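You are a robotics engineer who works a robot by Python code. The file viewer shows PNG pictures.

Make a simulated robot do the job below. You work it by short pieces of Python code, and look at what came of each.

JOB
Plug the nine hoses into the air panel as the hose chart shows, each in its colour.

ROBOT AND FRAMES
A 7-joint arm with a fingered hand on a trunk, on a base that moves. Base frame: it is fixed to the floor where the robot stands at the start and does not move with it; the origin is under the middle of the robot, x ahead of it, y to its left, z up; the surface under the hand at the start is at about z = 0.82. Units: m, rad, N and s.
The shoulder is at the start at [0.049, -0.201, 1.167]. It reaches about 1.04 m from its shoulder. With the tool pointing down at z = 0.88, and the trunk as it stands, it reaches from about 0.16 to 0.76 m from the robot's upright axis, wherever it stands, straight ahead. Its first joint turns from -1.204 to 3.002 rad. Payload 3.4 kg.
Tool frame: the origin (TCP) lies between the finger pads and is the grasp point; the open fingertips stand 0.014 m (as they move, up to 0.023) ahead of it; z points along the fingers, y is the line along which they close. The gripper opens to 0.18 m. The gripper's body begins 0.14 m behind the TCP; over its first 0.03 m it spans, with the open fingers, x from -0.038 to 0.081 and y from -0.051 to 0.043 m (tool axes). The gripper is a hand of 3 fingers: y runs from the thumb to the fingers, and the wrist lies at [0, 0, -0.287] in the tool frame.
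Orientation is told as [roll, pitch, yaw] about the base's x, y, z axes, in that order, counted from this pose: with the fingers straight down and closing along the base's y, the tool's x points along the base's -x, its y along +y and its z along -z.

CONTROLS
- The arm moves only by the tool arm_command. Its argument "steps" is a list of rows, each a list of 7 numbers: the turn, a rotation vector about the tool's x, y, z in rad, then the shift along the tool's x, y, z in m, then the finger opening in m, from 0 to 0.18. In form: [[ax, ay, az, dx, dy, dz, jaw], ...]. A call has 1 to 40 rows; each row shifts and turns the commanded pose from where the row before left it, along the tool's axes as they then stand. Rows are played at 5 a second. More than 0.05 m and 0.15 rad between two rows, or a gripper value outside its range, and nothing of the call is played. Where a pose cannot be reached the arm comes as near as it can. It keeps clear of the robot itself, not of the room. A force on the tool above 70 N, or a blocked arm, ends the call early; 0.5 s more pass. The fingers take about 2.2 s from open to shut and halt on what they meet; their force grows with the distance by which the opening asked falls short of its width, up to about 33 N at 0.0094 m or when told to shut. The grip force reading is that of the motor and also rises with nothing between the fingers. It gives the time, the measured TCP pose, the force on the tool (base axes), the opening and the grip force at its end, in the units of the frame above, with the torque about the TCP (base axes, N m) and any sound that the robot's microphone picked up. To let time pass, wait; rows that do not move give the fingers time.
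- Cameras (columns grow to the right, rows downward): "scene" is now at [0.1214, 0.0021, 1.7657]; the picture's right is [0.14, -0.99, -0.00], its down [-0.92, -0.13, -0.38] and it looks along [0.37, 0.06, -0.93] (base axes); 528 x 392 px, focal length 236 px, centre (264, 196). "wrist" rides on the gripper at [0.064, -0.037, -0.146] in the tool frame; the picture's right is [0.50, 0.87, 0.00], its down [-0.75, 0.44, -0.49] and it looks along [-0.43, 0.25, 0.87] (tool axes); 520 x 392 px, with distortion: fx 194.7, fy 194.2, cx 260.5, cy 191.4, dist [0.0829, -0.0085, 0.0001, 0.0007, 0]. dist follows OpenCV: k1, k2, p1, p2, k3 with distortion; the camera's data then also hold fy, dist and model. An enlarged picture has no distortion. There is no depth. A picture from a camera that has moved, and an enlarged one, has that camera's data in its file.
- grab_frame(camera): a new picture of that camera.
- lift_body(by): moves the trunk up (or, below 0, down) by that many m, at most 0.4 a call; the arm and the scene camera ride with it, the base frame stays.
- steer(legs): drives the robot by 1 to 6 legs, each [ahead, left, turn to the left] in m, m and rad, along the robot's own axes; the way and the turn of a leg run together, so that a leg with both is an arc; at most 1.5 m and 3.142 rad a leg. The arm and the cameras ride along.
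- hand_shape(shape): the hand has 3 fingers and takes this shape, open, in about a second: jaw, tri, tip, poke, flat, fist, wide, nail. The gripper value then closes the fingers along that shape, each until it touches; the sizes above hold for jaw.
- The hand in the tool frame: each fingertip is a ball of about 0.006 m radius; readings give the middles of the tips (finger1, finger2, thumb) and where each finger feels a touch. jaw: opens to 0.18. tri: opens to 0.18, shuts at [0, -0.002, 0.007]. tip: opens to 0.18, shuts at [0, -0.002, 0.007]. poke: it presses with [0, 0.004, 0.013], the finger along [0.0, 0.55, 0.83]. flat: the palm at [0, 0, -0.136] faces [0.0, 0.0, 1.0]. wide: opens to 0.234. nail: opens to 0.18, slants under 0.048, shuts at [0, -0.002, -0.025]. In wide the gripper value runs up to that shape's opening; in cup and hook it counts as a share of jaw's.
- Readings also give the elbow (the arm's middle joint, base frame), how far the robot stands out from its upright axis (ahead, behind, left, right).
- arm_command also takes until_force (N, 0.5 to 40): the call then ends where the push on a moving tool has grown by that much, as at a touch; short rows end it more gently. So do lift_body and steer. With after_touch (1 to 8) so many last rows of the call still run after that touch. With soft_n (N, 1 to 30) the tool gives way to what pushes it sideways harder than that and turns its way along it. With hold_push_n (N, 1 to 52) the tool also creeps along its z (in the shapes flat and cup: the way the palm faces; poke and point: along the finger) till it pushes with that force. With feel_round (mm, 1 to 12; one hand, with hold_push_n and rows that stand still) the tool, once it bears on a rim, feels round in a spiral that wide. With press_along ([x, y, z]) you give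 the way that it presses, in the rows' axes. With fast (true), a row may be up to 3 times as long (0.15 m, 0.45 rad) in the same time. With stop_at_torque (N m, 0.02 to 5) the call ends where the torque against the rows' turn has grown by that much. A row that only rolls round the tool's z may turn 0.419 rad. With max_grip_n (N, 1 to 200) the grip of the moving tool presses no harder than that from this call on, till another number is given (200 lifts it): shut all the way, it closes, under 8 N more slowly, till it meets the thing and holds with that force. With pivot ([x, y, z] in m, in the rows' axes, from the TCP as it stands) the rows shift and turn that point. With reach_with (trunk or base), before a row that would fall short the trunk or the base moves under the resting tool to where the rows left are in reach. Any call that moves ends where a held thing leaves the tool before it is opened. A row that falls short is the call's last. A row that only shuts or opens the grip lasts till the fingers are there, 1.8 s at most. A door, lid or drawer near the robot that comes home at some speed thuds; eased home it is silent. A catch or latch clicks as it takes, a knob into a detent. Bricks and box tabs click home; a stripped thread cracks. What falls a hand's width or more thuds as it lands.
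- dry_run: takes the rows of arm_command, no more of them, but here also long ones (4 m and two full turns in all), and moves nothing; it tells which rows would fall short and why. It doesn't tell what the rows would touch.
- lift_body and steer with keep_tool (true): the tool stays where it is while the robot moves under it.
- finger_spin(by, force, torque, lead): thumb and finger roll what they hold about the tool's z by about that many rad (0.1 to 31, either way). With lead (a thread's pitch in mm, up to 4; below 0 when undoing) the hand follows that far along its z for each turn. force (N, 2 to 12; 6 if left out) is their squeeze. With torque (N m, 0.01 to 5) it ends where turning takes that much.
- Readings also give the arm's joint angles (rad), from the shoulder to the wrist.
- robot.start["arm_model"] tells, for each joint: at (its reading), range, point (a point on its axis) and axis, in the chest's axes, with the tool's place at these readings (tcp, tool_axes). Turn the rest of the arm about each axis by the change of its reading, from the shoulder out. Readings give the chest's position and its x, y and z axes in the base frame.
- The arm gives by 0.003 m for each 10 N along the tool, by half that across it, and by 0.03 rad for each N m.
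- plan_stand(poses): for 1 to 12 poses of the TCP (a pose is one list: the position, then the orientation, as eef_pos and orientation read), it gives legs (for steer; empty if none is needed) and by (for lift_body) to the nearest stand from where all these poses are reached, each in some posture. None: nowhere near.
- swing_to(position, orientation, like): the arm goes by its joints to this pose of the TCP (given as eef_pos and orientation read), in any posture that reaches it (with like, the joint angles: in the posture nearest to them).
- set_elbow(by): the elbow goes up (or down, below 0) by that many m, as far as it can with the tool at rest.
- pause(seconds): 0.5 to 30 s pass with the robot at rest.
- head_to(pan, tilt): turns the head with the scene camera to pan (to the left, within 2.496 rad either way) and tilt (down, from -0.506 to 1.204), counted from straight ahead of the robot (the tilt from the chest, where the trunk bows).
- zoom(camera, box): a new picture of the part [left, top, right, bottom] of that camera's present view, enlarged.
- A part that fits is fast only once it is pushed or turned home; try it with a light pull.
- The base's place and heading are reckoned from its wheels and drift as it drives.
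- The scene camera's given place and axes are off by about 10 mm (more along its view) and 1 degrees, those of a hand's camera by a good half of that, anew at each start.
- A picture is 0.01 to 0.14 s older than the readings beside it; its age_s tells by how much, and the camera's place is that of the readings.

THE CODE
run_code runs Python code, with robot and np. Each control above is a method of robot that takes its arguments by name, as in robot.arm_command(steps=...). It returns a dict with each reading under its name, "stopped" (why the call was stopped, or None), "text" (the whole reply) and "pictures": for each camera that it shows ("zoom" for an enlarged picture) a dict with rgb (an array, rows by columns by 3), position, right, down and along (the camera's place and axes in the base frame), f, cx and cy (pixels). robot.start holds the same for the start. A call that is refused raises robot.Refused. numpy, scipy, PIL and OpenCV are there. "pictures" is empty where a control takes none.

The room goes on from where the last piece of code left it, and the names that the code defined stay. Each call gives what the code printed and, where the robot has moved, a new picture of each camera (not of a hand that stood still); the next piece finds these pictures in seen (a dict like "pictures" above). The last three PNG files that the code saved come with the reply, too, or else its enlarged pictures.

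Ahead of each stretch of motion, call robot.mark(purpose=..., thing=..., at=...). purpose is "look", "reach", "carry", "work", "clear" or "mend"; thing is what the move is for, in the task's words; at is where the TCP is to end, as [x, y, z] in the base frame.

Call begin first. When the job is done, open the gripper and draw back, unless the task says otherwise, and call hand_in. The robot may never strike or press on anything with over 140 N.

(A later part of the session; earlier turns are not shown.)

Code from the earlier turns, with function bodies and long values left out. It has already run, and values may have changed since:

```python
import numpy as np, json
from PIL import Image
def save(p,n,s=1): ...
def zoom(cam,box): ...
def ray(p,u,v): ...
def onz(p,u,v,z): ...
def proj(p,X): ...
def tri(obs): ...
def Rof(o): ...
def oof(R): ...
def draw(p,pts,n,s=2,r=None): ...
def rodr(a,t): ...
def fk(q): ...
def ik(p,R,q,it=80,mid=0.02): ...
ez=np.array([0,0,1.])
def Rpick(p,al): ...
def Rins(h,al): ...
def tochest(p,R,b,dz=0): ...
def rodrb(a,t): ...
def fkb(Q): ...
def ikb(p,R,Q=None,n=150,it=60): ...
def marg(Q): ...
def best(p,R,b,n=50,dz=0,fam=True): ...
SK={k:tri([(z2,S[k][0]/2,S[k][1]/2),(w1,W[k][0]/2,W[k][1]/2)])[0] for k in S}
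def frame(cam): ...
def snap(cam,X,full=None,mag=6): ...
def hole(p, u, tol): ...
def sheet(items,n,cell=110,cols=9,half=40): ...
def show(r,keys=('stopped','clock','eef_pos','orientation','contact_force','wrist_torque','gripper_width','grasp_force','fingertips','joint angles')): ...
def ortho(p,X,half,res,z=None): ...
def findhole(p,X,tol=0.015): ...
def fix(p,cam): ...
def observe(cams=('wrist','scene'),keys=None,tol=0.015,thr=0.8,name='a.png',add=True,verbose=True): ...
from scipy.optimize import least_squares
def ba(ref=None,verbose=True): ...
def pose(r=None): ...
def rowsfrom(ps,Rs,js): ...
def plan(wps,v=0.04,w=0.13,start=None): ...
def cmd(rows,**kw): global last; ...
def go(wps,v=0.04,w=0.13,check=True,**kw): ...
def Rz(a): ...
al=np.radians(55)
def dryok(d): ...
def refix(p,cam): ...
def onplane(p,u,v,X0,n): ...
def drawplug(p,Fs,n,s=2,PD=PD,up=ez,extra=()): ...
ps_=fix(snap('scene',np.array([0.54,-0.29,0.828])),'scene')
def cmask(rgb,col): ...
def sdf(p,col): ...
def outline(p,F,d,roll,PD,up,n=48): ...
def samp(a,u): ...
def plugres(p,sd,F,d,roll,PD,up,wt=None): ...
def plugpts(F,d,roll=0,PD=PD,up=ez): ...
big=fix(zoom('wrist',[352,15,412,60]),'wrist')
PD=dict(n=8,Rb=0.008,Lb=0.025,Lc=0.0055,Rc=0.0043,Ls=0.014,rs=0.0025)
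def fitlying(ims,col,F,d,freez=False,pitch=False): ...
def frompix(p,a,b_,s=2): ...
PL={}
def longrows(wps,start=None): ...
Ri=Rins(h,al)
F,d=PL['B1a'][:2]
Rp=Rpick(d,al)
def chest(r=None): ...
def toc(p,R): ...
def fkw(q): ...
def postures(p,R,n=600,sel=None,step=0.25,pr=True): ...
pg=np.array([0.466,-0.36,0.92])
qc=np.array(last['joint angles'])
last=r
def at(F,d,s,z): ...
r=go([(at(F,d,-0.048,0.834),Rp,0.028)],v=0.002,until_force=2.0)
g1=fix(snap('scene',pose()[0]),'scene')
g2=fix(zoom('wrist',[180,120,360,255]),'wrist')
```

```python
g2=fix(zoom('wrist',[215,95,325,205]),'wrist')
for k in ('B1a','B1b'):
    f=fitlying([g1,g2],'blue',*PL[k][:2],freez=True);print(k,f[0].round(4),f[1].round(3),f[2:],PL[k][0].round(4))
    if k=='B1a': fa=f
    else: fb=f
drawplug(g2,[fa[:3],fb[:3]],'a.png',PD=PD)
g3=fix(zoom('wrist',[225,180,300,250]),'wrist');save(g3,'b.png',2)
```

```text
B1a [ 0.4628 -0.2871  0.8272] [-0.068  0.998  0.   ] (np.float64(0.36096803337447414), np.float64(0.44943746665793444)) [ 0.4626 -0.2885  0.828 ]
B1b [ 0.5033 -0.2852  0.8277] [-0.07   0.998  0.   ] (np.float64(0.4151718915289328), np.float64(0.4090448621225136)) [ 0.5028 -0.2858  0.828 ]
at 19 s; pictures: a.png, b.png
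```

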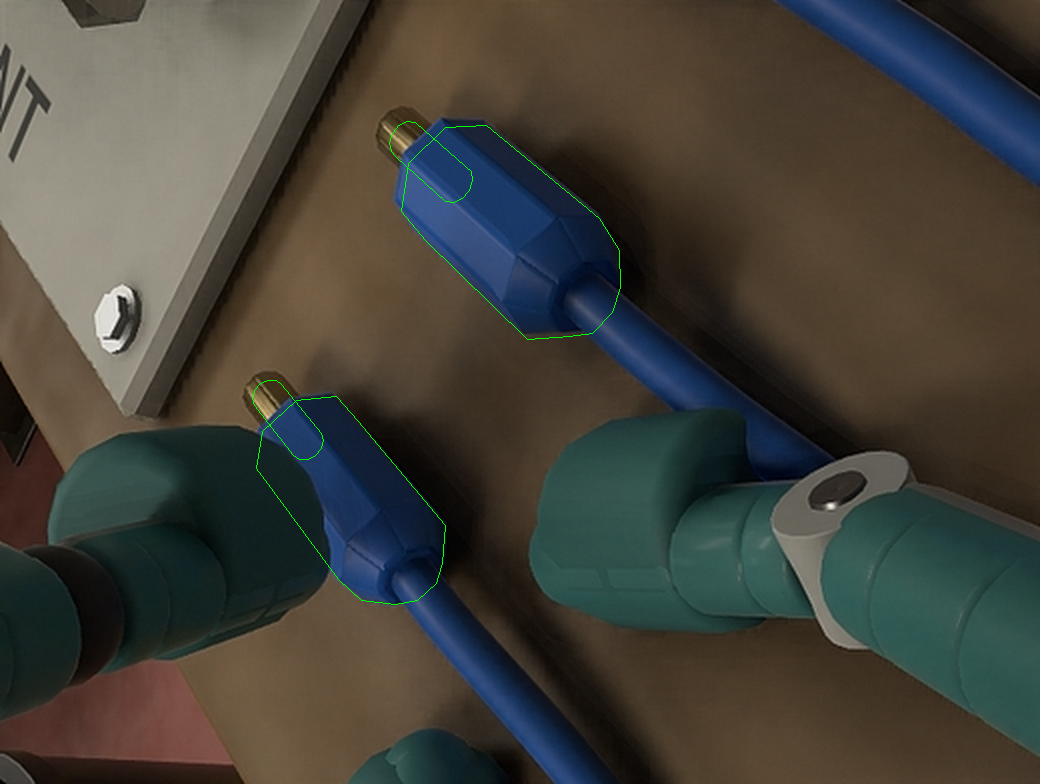

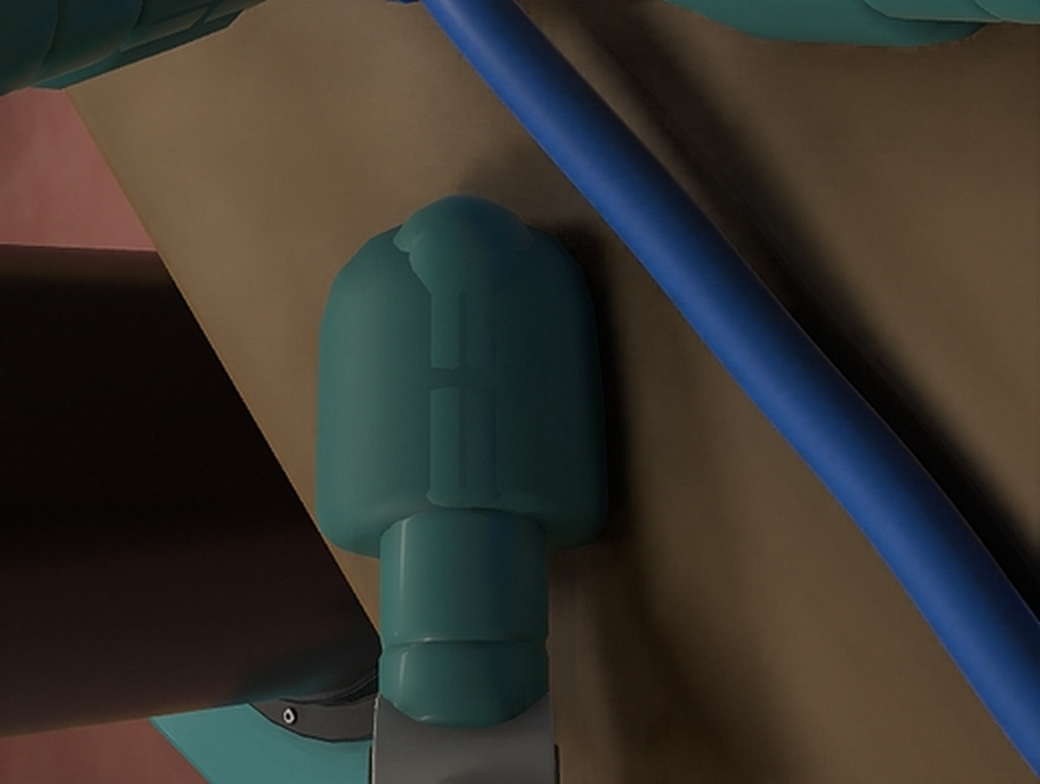

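```python
Vf=[(333,127),(245,213),(191,345),(197,443)];Vr={0:(730,212),1:(638,303),2:(570,437),3:(567,546),-1:(797,233),4:(630,559)};Vc={0:(797,312),1:(737,357),2:(693,441),3:(690,503),-1:(828,318),4:(722,520)}
def vert(x,ring,i):
    d=np.array([np.cos(x[3])*np.cos(x[4]),np.sin(x[3])*np.cos(x[4]),np.sin(x[4])]);a=np.cross(d,ez);a/=np.linalg.norm(a);b=np.cross(a,d)
    t=x[5]+i*np.pi/4;rad=[x[6],x[6],x[9]][ring];s=[0,x[7],x[7]+x[8]][ring]
    return x[:3]-s*d+rad*(np.cos(t)*a+np.sin(t)*b)
def res(x):
    e=[proj(big,vert(x,0,i))*2-Vf[i] for i in range(4)]+[proj(big,vert(x,1,i))*2-Vr[i] for i in Vr]+[proj(big,vert(x,2,i))*2-Vc[i] for i in Vc]
    return np.r_[np.ravel(e),(x[2]-0.8275)*1e5]
rr=least_squares(res,np.r_[PL['B3a'][0],1.62,0,0.8,0.008,0.025,0.005,0.0045],x_scale=[.001]*3+[.05]*3+[.001]*4,loss='soft_l1');print(rr.x.round(4),rr.fun.round(0))
P2=dict(PD,Rb=rr.x[6],Lb=rr.x[7],Lc=rr.x[8],Rc=rr.x[9],rs=0.003,Ls=0.015)
x=rr.x;dd=np.array([np.cos(x[3])*np.cos(x[4]),np.sin(x[3])*np.cos(x[4]),np.sin(x[4])])
drawplug(big,[(x[:3],dd,x[5]+np.pi/2-np.pi/8)],'a.png',PD=P2)
drawplug(ps_,[(x[:3],dd,x[5]+np.pi/2-np.pi/8)],None,PD=P2,s=8).crop((1300,600,2200,900)).save('b.png')
```

```text
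[ 0.6166 -0.2672  0.8275  1.619  -0.0172  0.7722  0.008   0.0261  0.0049
  0.0047] [-1.  2.  1. -3. -0. -3.  1.  0.  2.  0. -1. -3. -0.  3.  1.  1. -3.  1.
 -1.  3. -5. -6. -2.  0.  1. -0.  1.  2.  0. -1.  5. -5. -0.]
at 19 s; pictures: a.png, b.png
```

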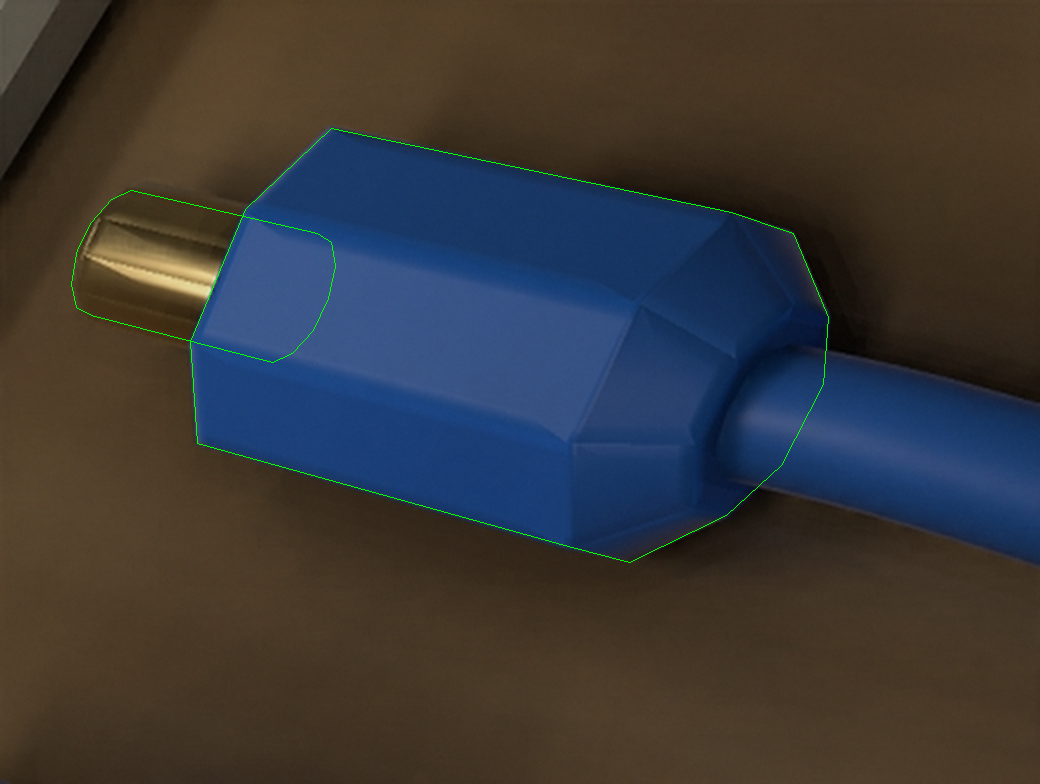

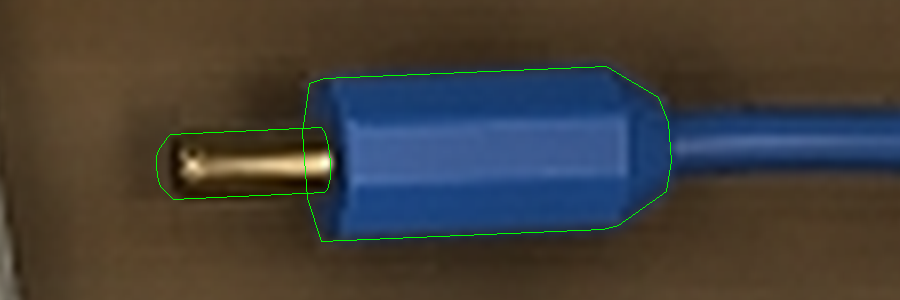

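```python
PD=dict(n=8,Rb=0.008,Lb=0.026,Lc=0.005,Rc=0.0047,Ls=0.0145,rs=0.003)
fs=[]
for k in ('B1a','B1b'):
    for ims in ([g1,g2],[g1],[g2]):
        f=fitlying(ims,'blue',*PL[k][:2],freez=len(ims)>1 or ims[0] is g2,pitch=ims[-1] is g2);print(k,len(ims),f[0].round(4),f[1].round(3),np.round(f[2:],2))
        if len(ims)==2: fs.append(f[:3])
drawplug(g2,fs,'a.png',PD=PD)
m,t=cmask(g2['rgb'],'blue');Image.fromarray((np.stack([m,t,m],-1)*255).astype(np.uint8)).resize((1040,784)).save('b.png')
```

```text
B1a 2 [ 0.4627 -0.2864  0.8276] [-0.074  0.997  0.02 ] [0.37 0.55]
B1a 1 [ 0.4624 -0.2883  0.828 ] [-0.079  0.997  0.   ] [0.22 0.28]
B1a 1 [ 0.4616 -0.2846  0.8262] [-0.074  0.997  0.033] [0.45 0.1 ]
B1b 2 [ 0.5031 -0.2836  0.8276] [-0.072  0.997  0.004] [0.4 0.5]
B1b 1 [ 0.5029 -0.2848  0.828 ] [-0.075  0.997  0.   ] [0.38 0.32]
B1b 1 [ 0.5023 -0.2796  0.8249] [-0.064  0.996  0.063] [0.33 0.11]
at 19 s; pictures: a.png, b.png
```

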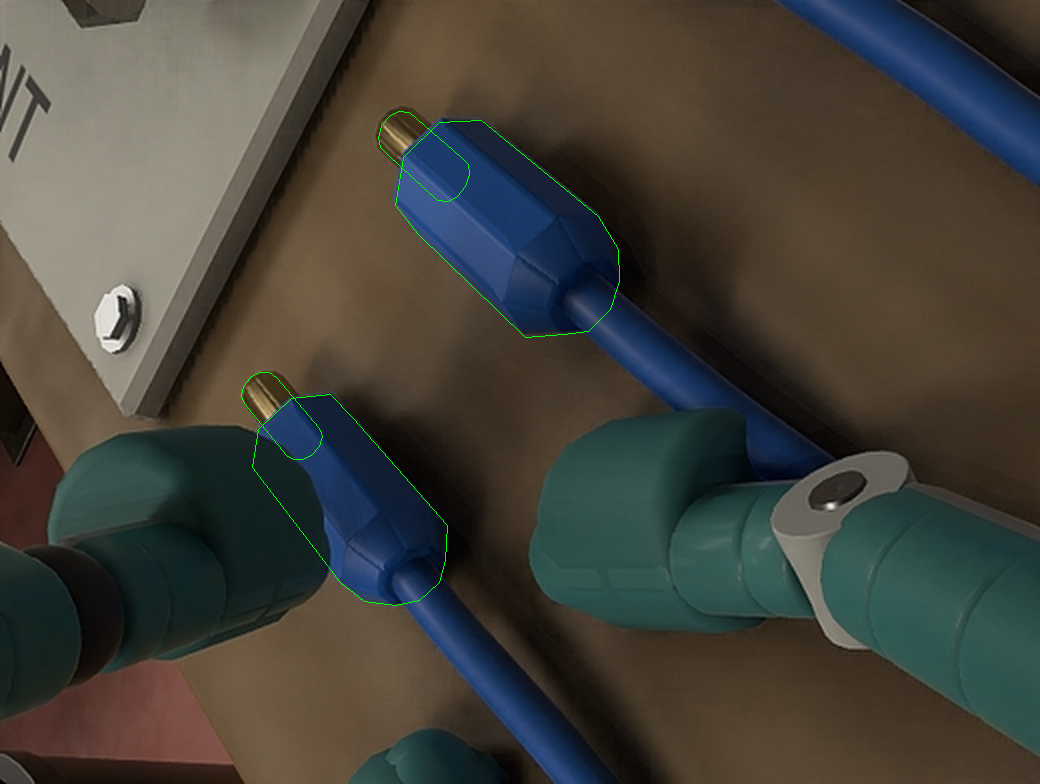

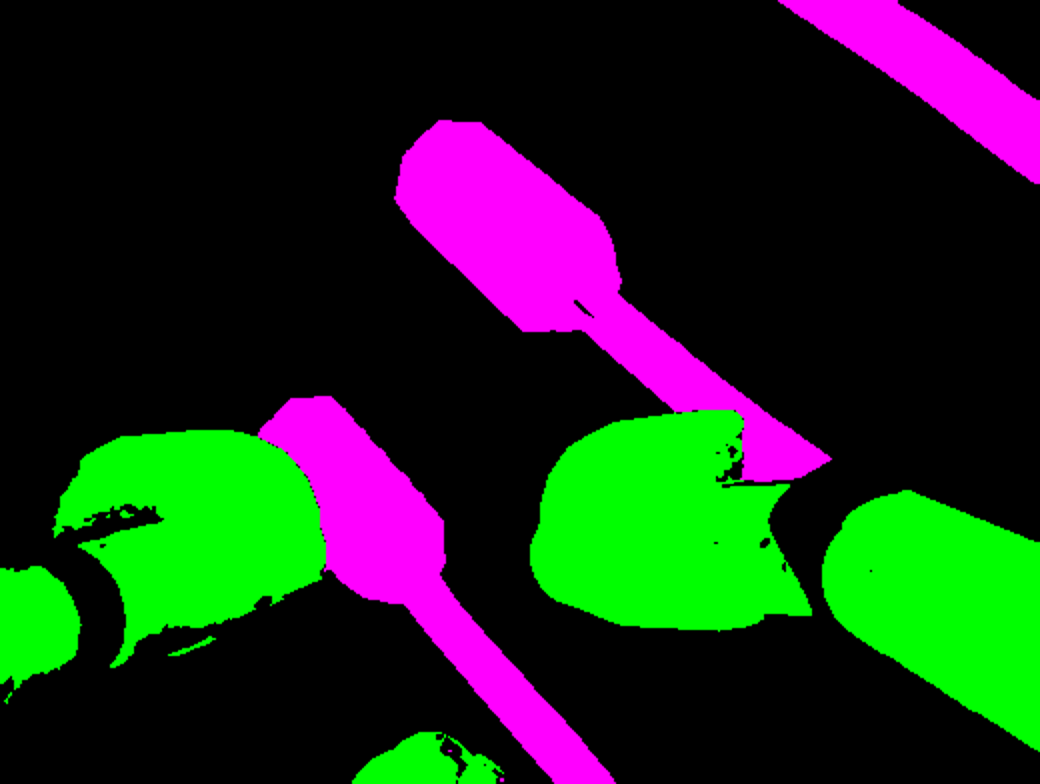

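```python
F=np.array([0.4622,-0.2868,0.828]);d=np.array([-0.075,0.997,0]);Rp=Rpick(d,al)
xo=-0.0004*Rp[:,0]
r=go([(at(F,d,-0.035,0.8403)+xo,Rp,0.028),(at(F,d,-0.0195,0.840)+xo,Rp,0.028)],v=0.012,until_force=5)
print(r['text'])
p,R=pose()
if not r['stopped']:
    r=cmd(rowsfrom([p,p-[0,0,0.0008],p-[0,0,0.0014],p-[0,0,0.0014],p-[0,0,0.0014]],[R]*5,[0,0.023,0.019,0.014,0.014]));print(r['text'])
g1=fix(snap('scene',pose()[0]),'scene');g2=fix(zoom('wrist',[215,130,315,230]),'wrist')
save(g1,'a.png',2);save(g2,'b.png',2)
```

```text
went 3 rows; err mm [ 0.7 -0.1 -0.5] deg [ 0.1 -0.3  0.2] F [0.8, -0.2, 0.9] stop None q [1.721, 2.073, -2.15, 1.784, -0.677, 1.218, -1.958]
clock: 20.9
eef_pos: [0.464, -0.3064, 0.8395]
orientation: [-0.958, -0.006, -3.07]
contact_force: [0.8, -0.2, 0.9]
wrist_torque: [-0.05, -0.05, -0.04]
gripper_width: 0.0274
grasp_force: 0.1
shape: jaw
fingertips: [[0.0178, 0.0106, 0.0073], [-0.0164, 0.0097, 0.0074], [-0.0009, -0.0202, 0.0081]]
joint angles: [1.721, 2.073, -2.15, 1.784, -0.677, 1.218, -1.958]
elbow: [0.1489, -0.5894, 1.1383]
joints allow a turn about the tool's z of: [6.283, -1.222]
trunk travel left (down, up): [-0.273, 0.27]
robot x, y, heading: [0.0347, -0.0413, 0.407]
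stands out: [0.335, 0.284, 0.268, 0.717]
chest position: [0.0648, -0.0337, 1.1673]
chest axes: [[0.9149, 0.3914, -0.099], [-0.3927, 0.9196, 0.0066], [0.0936, 0.0329, 0.9951]]
head pan, tilt: [-0.4, 1.052]
clock: 22.6
eef_pos: [0.4637, -0.3051, 0.8393]
orientation: [-0.959, -0.005, -3.067]
contact_force: [-0.6, 0.7, 0.0]
mean force: [-0.08, 0.23, -0.29]
wrist_torque: [-0.01, 0.04, 0.03]
gripper_width: 0.0131
grasp_force: 0.0
shape: jaw
fingertips: [[0.0118, 0.0069, 0.0085], [-0.0118, 0.0062, 0.0071], [-0.0002, -0.0141, 0.0084]]
joint angles: [1.723, 2.072, -2.154, 1.784, -0.675, 1.216, -1.96]
elbow: [0.1489, -0.5894, 1.1383]
joints allow a turn about the tool's z of: [6.283, -1.222]
trunk travel left (down, up): [-0.273, 0.27]
robot x, y, heading: [0.0347, -0.0413, 0.407]
stands out: [0.335, 0.284, 0.268, 0.716]
chest position: [0.0648, -0.0337, 1.1673]
chest axes: [[0.9149, 0.3914, -0.099], [-0.3927, 0.9196, 0.0065], [0.0936, 0.0329, 0.9951]]
head pan, tilt: [-0.4, 1.052]
at 23 s; pictures: scene, wrist, a.png, b.png
```

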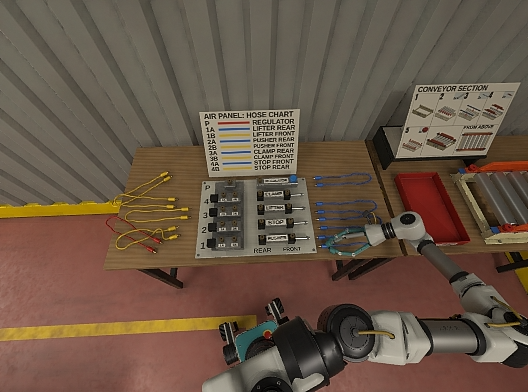

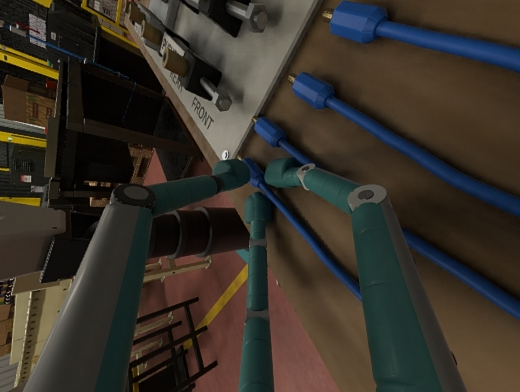

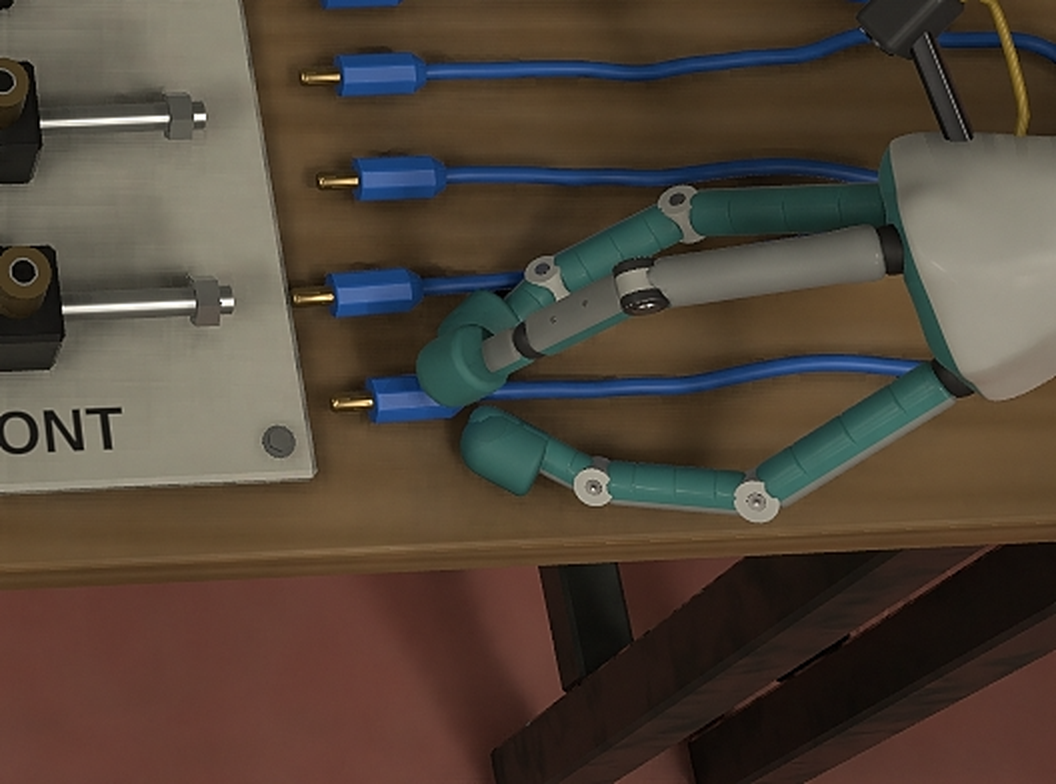

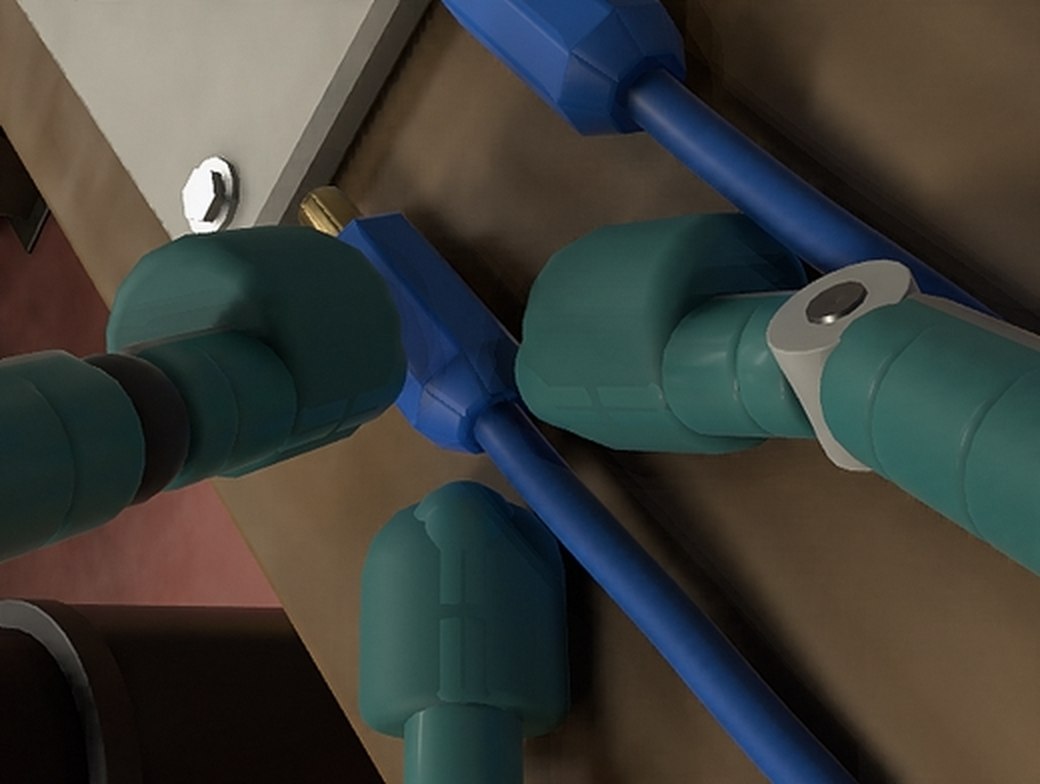

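```python
p,R=pose();r=robot.pause if False else None
gs=fix(snap('scene',p+[0.01,0.01,0]),'scene');gw=fix(zoom('wrist',[215,100,325,210]),'wrist')
for k,a,b_ in (('B1a',(373,401),(450,397)),('B1b',(333,294),(410,290))):
    F0,d0=frompix(g1,a,b_)
    for ims in ([gs],[gs,gw],[gw]):
        f=fitlying(ims,'blue',F0,d0,freez=ims[-1] is gw,pitch=ims[-1] is gw);print(k,len(ims),f[0].round(4),f[1].round(3),np.round(f[2:],2),'tool',(R.T@(f[0]-p)).round(4))
        if len(ims)==1 and ims[0] is gs: PL[k]=f
u=proj(gs,p)
im=draw(gs,[p+R@np.array(t) for t in last['fingertips']],'a.png',6,0.006)
Image.open('a.png').crop((int(u[0]*6-500),int(u[1]*6-400),int(u[0]*6+500),int(u[1]*6+400))).save('a.png')
draw(g2,[p+R@np.array(t) for t in last['fingertips']],'b.png',2,0.006)
```

```text
B1a 1 [ 0.4609 -0.2681  0.828 ] [-0.077  0.997  0.   ] [0.19 0.2 ] tool [ 0.     -0.0121  0.0369]
B1a 2 [ 0.4602 -0.2676  0.8298] [-0.088  0.996  0.006] [0.35 0.2 ] tool [-0.0006 -0.0139  0.0362]
B1a 1 [ 0.4584 -0.2643  0.8266] [-0.06   0.998  0.03 ] [0.4  0.09] tool [-0.0022 -0.0132  0.041 ]
B1b 1 [ 0.4982 -0.2577  0.828 ] [-0.094  0.996  0.   ] [1.05 0.32] tool [ 0.038  -0.0166  0.043 ]
B1b 2 [ 0.4976 -0.2579  0.8292] [-0.096  0.995 -0.036] [0.44 0.3 ] tool [ 0.0373 -0.0175  0.0422]
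B1b 1 [ 0.4963 -0.2539  0.8263] [-0.09   0.995  0.042] [0.41 0.11] tool [ 0.0364 -0.0174  0.0472]
at 23 s; pictures: a.png, b.png
```

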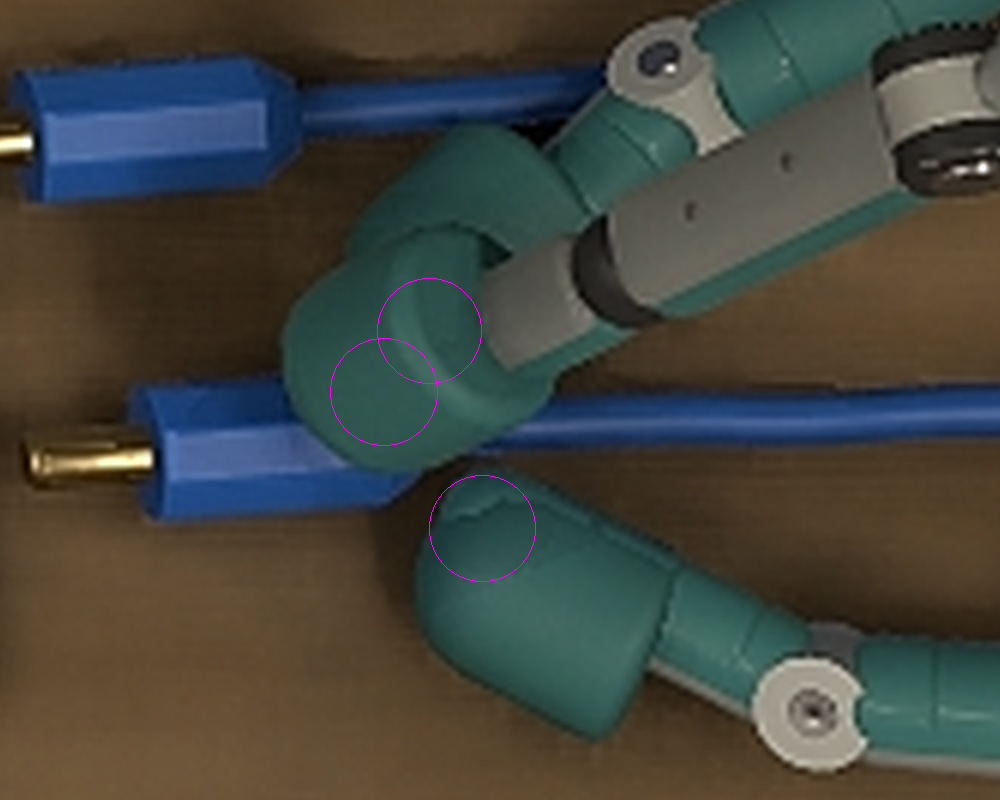

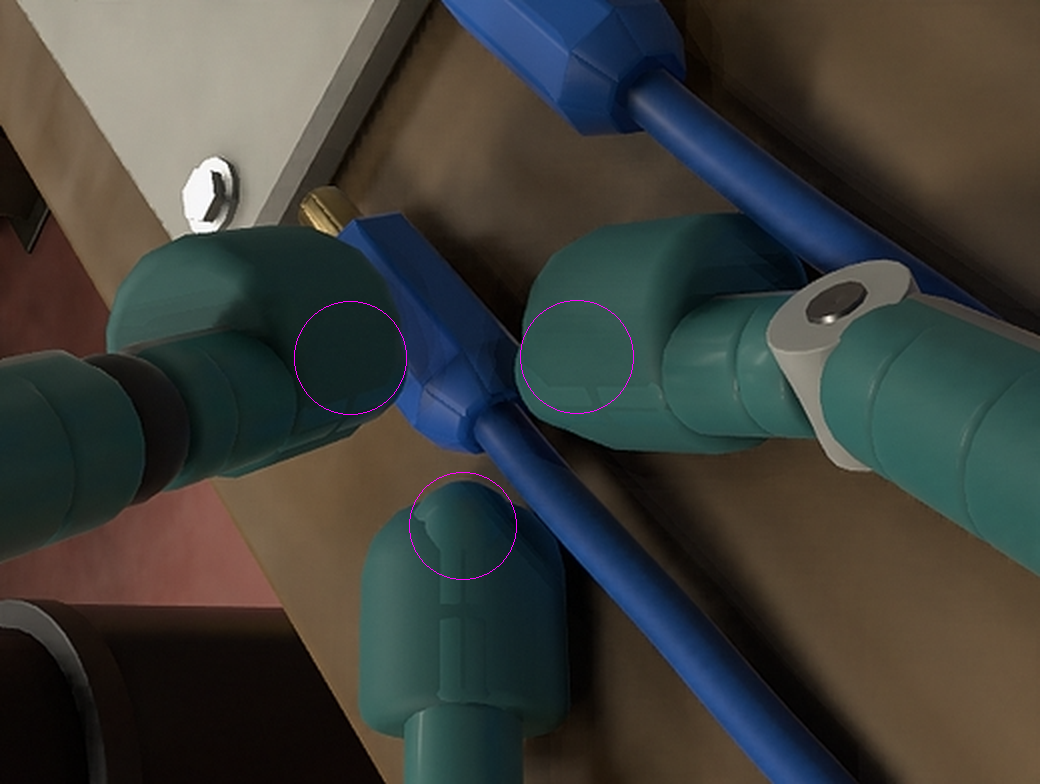

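```python
F=np.array([0.4600,-0.2668,0.828]);d=np.array([-0.075,0.997,0]);Rp=Rpick(d,al)
p,R=pose()
robot.mark(purpose='mend',thing='blue hose, first plug',at=at(F,d,-0.0175,0.839).tolist())
xo=-0.0006*Rp[:,0]
r=go([(p+[0,0.001,0.012],Rp,0.022),(at(F,d,-0.0175,0.852)+xo,Rp,0.027)],v=0.008)
p,R=pose()
r=go([(at(F,d,-0.0175,0.832)+xo,Rp,0.027)],v=0.002,until_force=3.0);print(r['text'])
gs=fix(snap('scene',pose()[0]),'scene');gw=fix(zoom('wrist',[215,130,315,230]),'wrist')
save(gs,'a.png',2);save(gw,'b.png',2)
```

```text
went 5 rows; err mm [-1.8  0.4 -0.5] deg [ 0.   0.1 -0. ] F [0.7, -0.6, -0.1] stop None q [1.707, 2.082, -2.124, 1.857, -0.689, 1.176, -1.913]
went 10 rows; err mm [-0.5  0.5  7.5] deg [0.1 0.4 0. ] F [-1.3, 0.6, 2.4] stop stopped in row 9: the force on the tool changed by as much as was asked; the commanded pose now lies on the row's line, as far along as the tool got q [1.778, 2.066, -2.222, 1.82, -0.712, 1.162, -1.932]
clock: 26.5
eef_pos: [0.4602, -0.2838, 0.8395]
orientation: [-0.958, 0.006, -3.067]
contact_force: [-1.3, 0.6, 2.4]
wrist_torque: [-0.05, -0.09, 0.05]
gripper_width: 0.0254
grasp_force: 0.0
shape: jaw
fingertips: [[0.0165, 0.0084, 0.0071], [-0.0168, 0.0086, 0.007], [-0.0001, -0.0186, 0.0082]]
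touch: [-, [-0.0237, 0.0175, 0.0068], -]
joint angles: [1.778, 2.066, -2.222, 1.82, -0.712, 1.162, -1.932]
elbow: [0.1494, -0.5906, 1.1359]
joints allow a turn about the tool's z of: [6.283, -1.396]
trunk travel left (down, up): [-0.283, 0.26]
robot x, y, heading: [0.0347, -0.0413, 0.407]
stands out: [0.34, 0.284, 0.268, 0.696]
chest position: [0.0616, -0.0344, 1.1772]
chest axes: [[0.9158, 0.3917, -0.0886], [-0.3928, 0.9196, 0.0061], [0.0839, 0.0292, 0.996]]
head pan, tilt: [-0.4, 1.052]
stopped in row 9: the force on the tool changed by as much as was asked; the commanded pose now lies on the row's line, as far along as the tool got
at 26 s; pictures: scene, wrist, a.png, b.png
```

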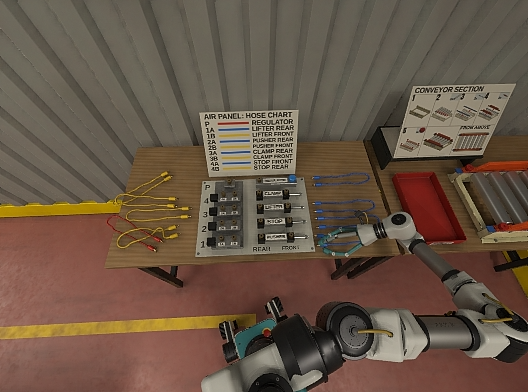

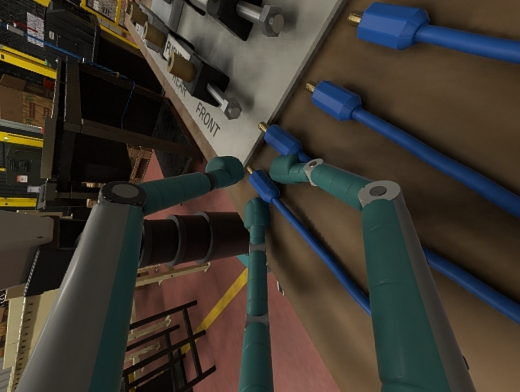

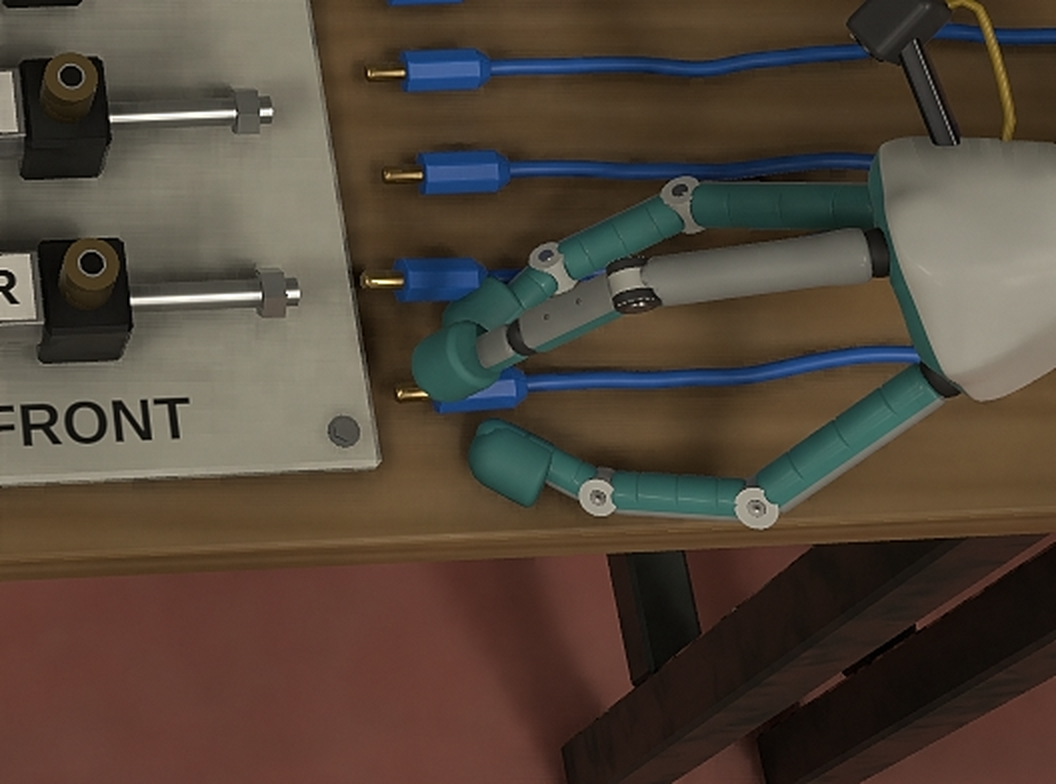

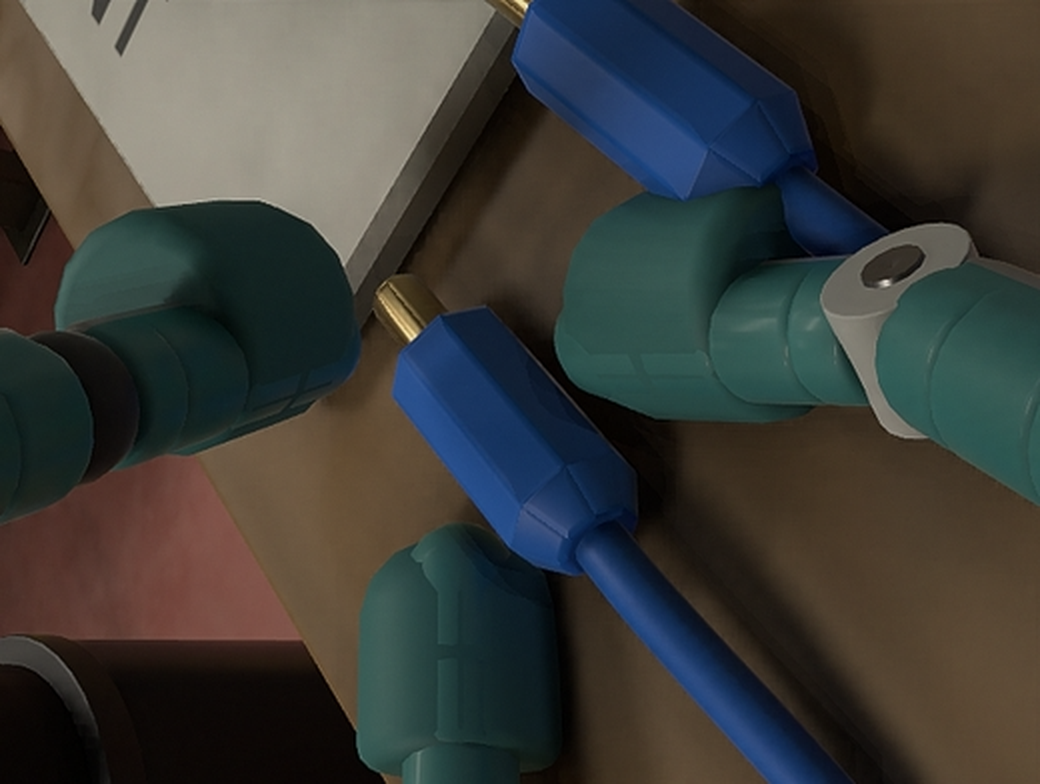

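```python
p,R=pose()
robot.mark(purpose='reach',thing='blue hose, first plug',at=p.tolist())
r=cmd(rowsfrom([p,p-[0,0,0.0003],p-[0,0,0.0008],p-[0,0,0.0008],p-[0,0,0.0008]],[R]*5,[0,0.021,0.016,0.012,0.012]));print(r['text'])
gs=fix(snap('scene',pose()[0]),'scene');gw=fix(zoom('wrist',[215,130,315,230]),'wrist')
save(gs,'a.png',2);save(gw,'b.png',2)
```

```text
clock: 28.1
eef_pos: [0.4606, -0.2845, 0.8392]
orientation: [-0.96, 0.003, -3.067]
contact_force: [0.1, -1.2, 3.7]
mean force: [0.03, -0.63, 2.93]
wrist_torque: [0.01, 0.02, 0.02]
gripper_width: 0.0129
grasp_force: 7.7
shape: jaw
fingertips: [[0.0111, 0.0028, 0.006], [-0.0095, 0.0022, 0.0054], [-0.0005, -0.0031, 0.0042]]
touch: [[0.0079, 0.0038, 0.0085], [-0.0054, 0.0029, 0.0074], [0.0007, -0.0011, 0.0057]]
joint angles: [1.777, 2.066, -2.222, 1.817, -0.71, 1.164, -1.934]
elbow: [0.1479, -0.5888, 1.1374]
joints allow a turn about the tool's z of: [6.283, -1.396]
trunk travel left (down, up): [-0.283, 0.26]
robot x, y, heading: [0.0347, -0.0413, 0.407]
stands out: [0.34, 0.284, 0.268, 0.697]
chest position: [0.0618, -0.0347, 1.1772]
chest axes: [[0.9158, 0.3917, -0.0885], [-0.3927, 0.9196, 0.0064], [0.0839, 0.0289, 0.9961]]
head pan, tilt: [-0.4, 1.052]
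at 28 s; pictures: scene, wrist, a.png, b.png
```

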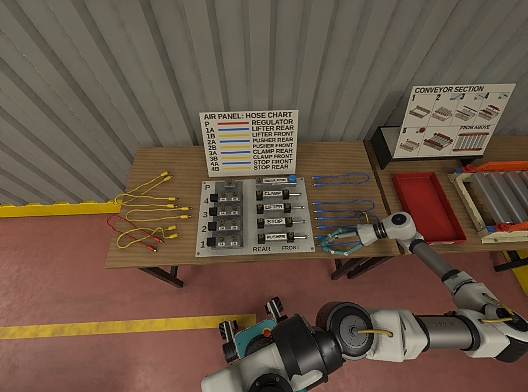

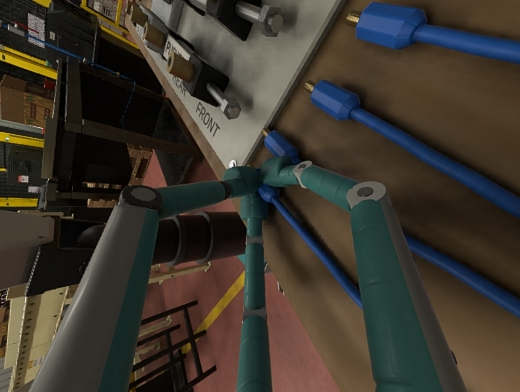

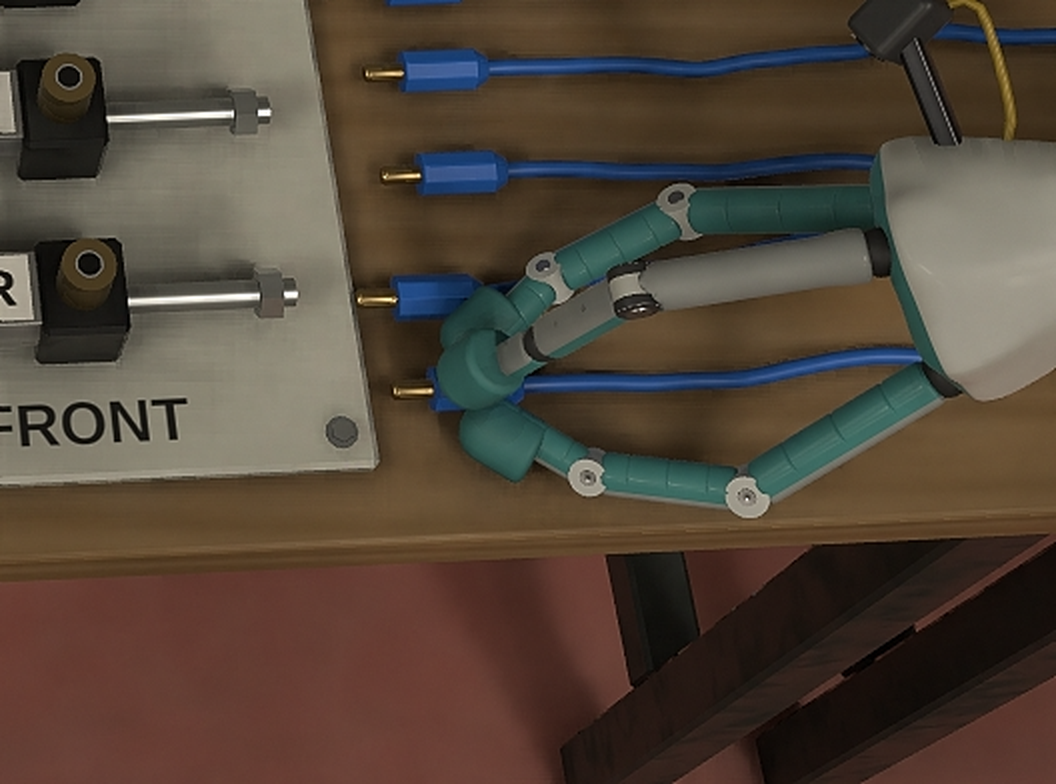

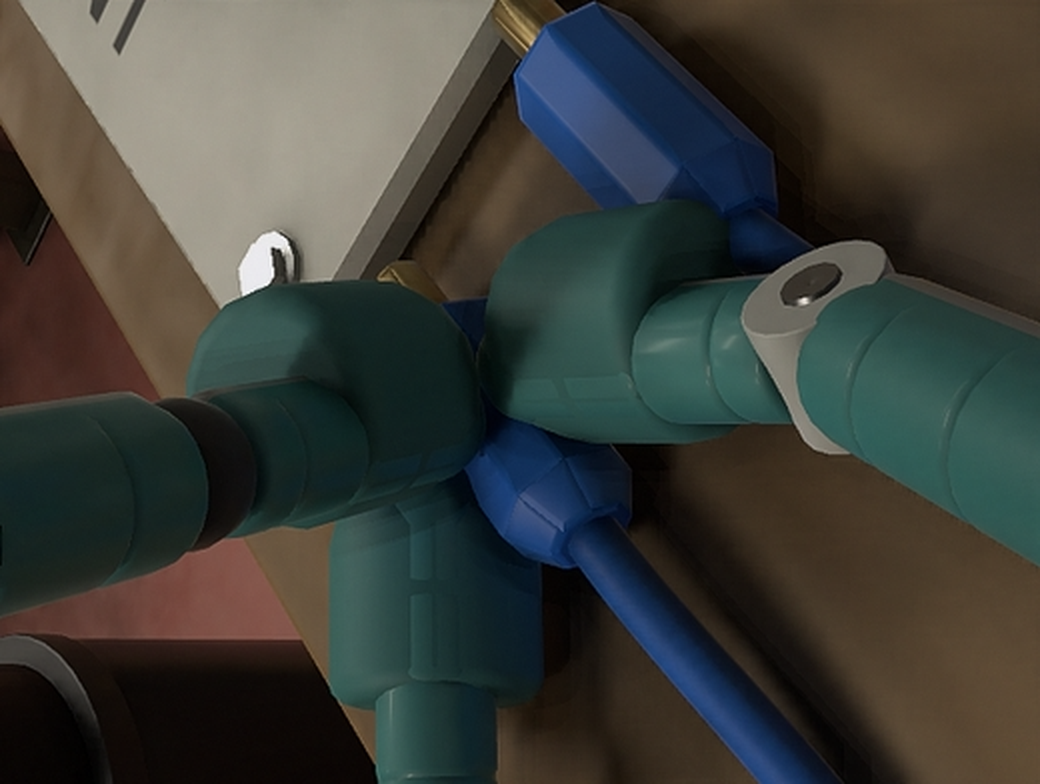

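```python
p,R=pose()
robot.mark(purpose='carry',thing='blue hose, first plug',at=(SK['PR']+[0,0,0.015]).tolist())
r=go([(p+[0,0,0.016],R,0.012)],v=0.005);print(r['text'])
gs=fix(snap('scene',pose()[0]),'scene');gw=fix(zoom('wrist',[215,130,315,230]),'wrist')
save(gs,'a.png',2);save(gw,'b.png',2)
```

```text
went 4 rows; err mm [ 0.   2.1 -8.7] deg [-0.  -0.1 -0. ] F [0.1, 0.4, 0.5] stop stopped in row 4: the held thing left the tool; the commanded pose is now the measured one q [1.765, 2.072, -2.196, 1.829, -0.71, 1.171, -1.918]
clock: 29.4
eef_pos: [0.4606, -0.2824, 0.8465]
orientation: [-0.961, 0.001, -3.067]
contact_force: [0.1, 0.4, 0.5]
wrist_torque: [0.04, 0.03, 0.05]
gripper_width: 0.0119
grasp_force: 0.1
shape: jaw
fingertips: [[0.0107, 0.0062, 0.0079], [-0.011, 0.0066, 0.0082], [0.0001, -0.0124, 0.0072]]
touch: [-, [-0.0047, 0.0084, 0.0086], -]
joint angles: [1.765, 2.072, -2.196, 1.829, -0.71, 1.171, -1.918]
elbow: [0.146, -0.5882, 1.1404]
joints allow a turn about the tool's z of: [6.283, -1.396]
trunk travel left (down, up): [-0.283, 0.26]
robot x, y, heading: [0.0347, -0.0412, 0.407]
stands out: [0.34, 0.284, 0.268, 0.696]
chest position: [0.0621, -0.0347, 1.1772]
chest axes: [[0.9158, 0.3917, -0.0889], [-0.3927, 0.9196, 0.0066], [0.0843, 0.0289, 0.996]]
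head pan, tilt: [-0.4, 1.052]
stopped in row 4: the held thing left the tool; the commanded pose is now the measured one
at 29 s; pictures: scene, wrist, a.png, b.png
```

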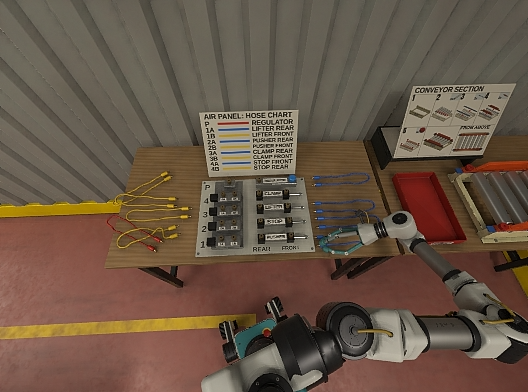

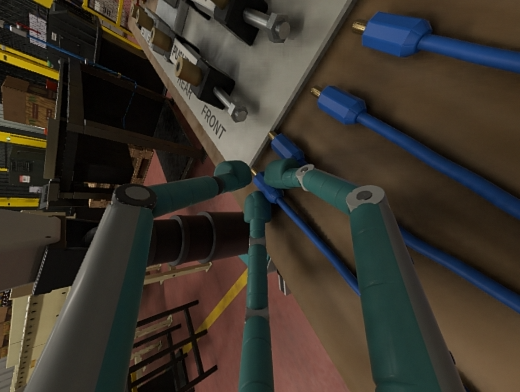

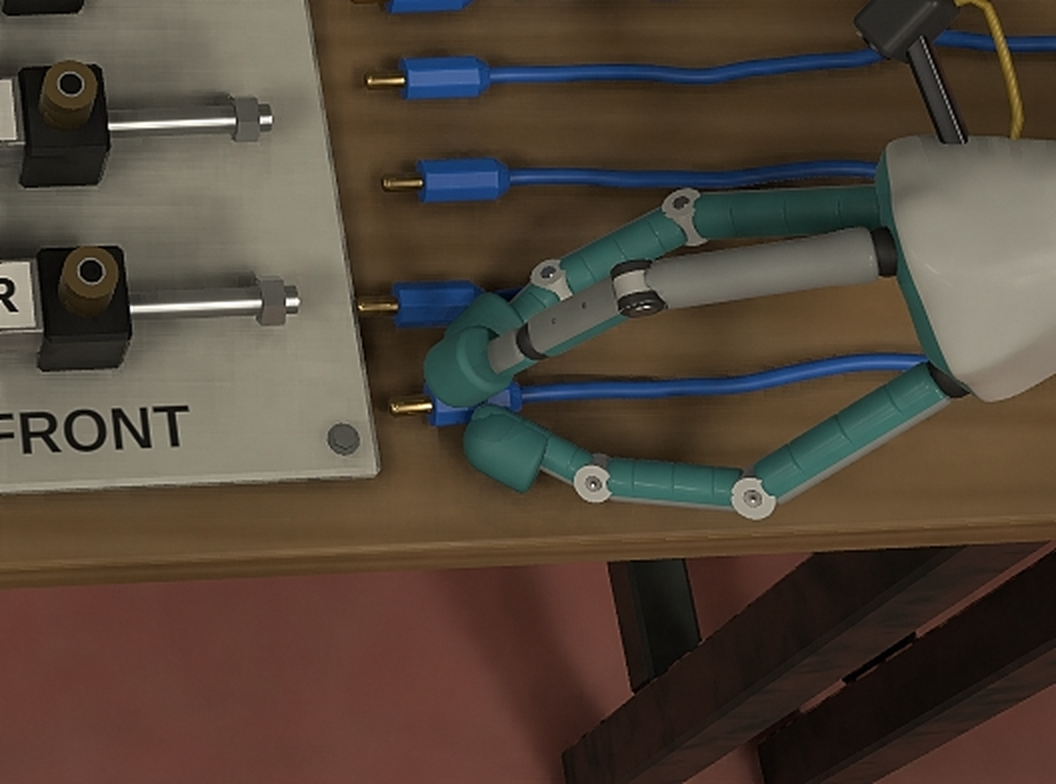

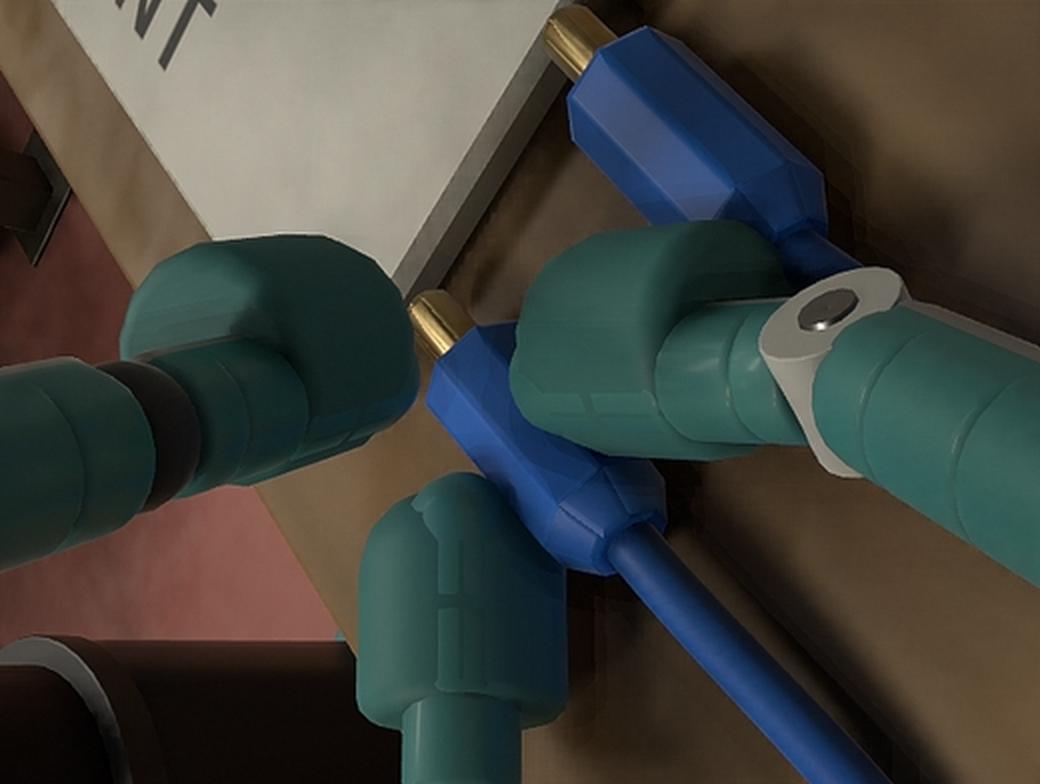

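```python
p,R=pose()
for ims in ([gs,gw],[gw]):
    f=fitlying(ims,'blue',F,d,freez=True,pitch=True);print(len(ims),f[0].round(4),f[1].round(3),np.round(f[2:],2),'tool',(R.T@(f[0]-p)).round(4))
    if len(ims)==2: f2_=f
drawplug(gw,[f2_[:3]],'a.png',PD=PD)
u=proj(gs,p)
drawplug(gs,[f2_[:3]],None,PD=PD,s=6).crop((int(u[0]*6-500),int(u[1]*6-400),int(u[0]*6+500),int(u[1]*6+400))).save('b.png')
```

```text
2 [ 0.4593 -0.2654  0.8287] [-0.064  0.998 -0.016] [0.55 1.09] tool [-0.      0.0048  0.0241]
1 [ 0.4694 -0.2808  0.8436] [-0.11   0.945 -0.308] [0.81 0.79] tool [0.0089 0.0018 0.0024]
at 29 s; pictures: a.png, b.png
```

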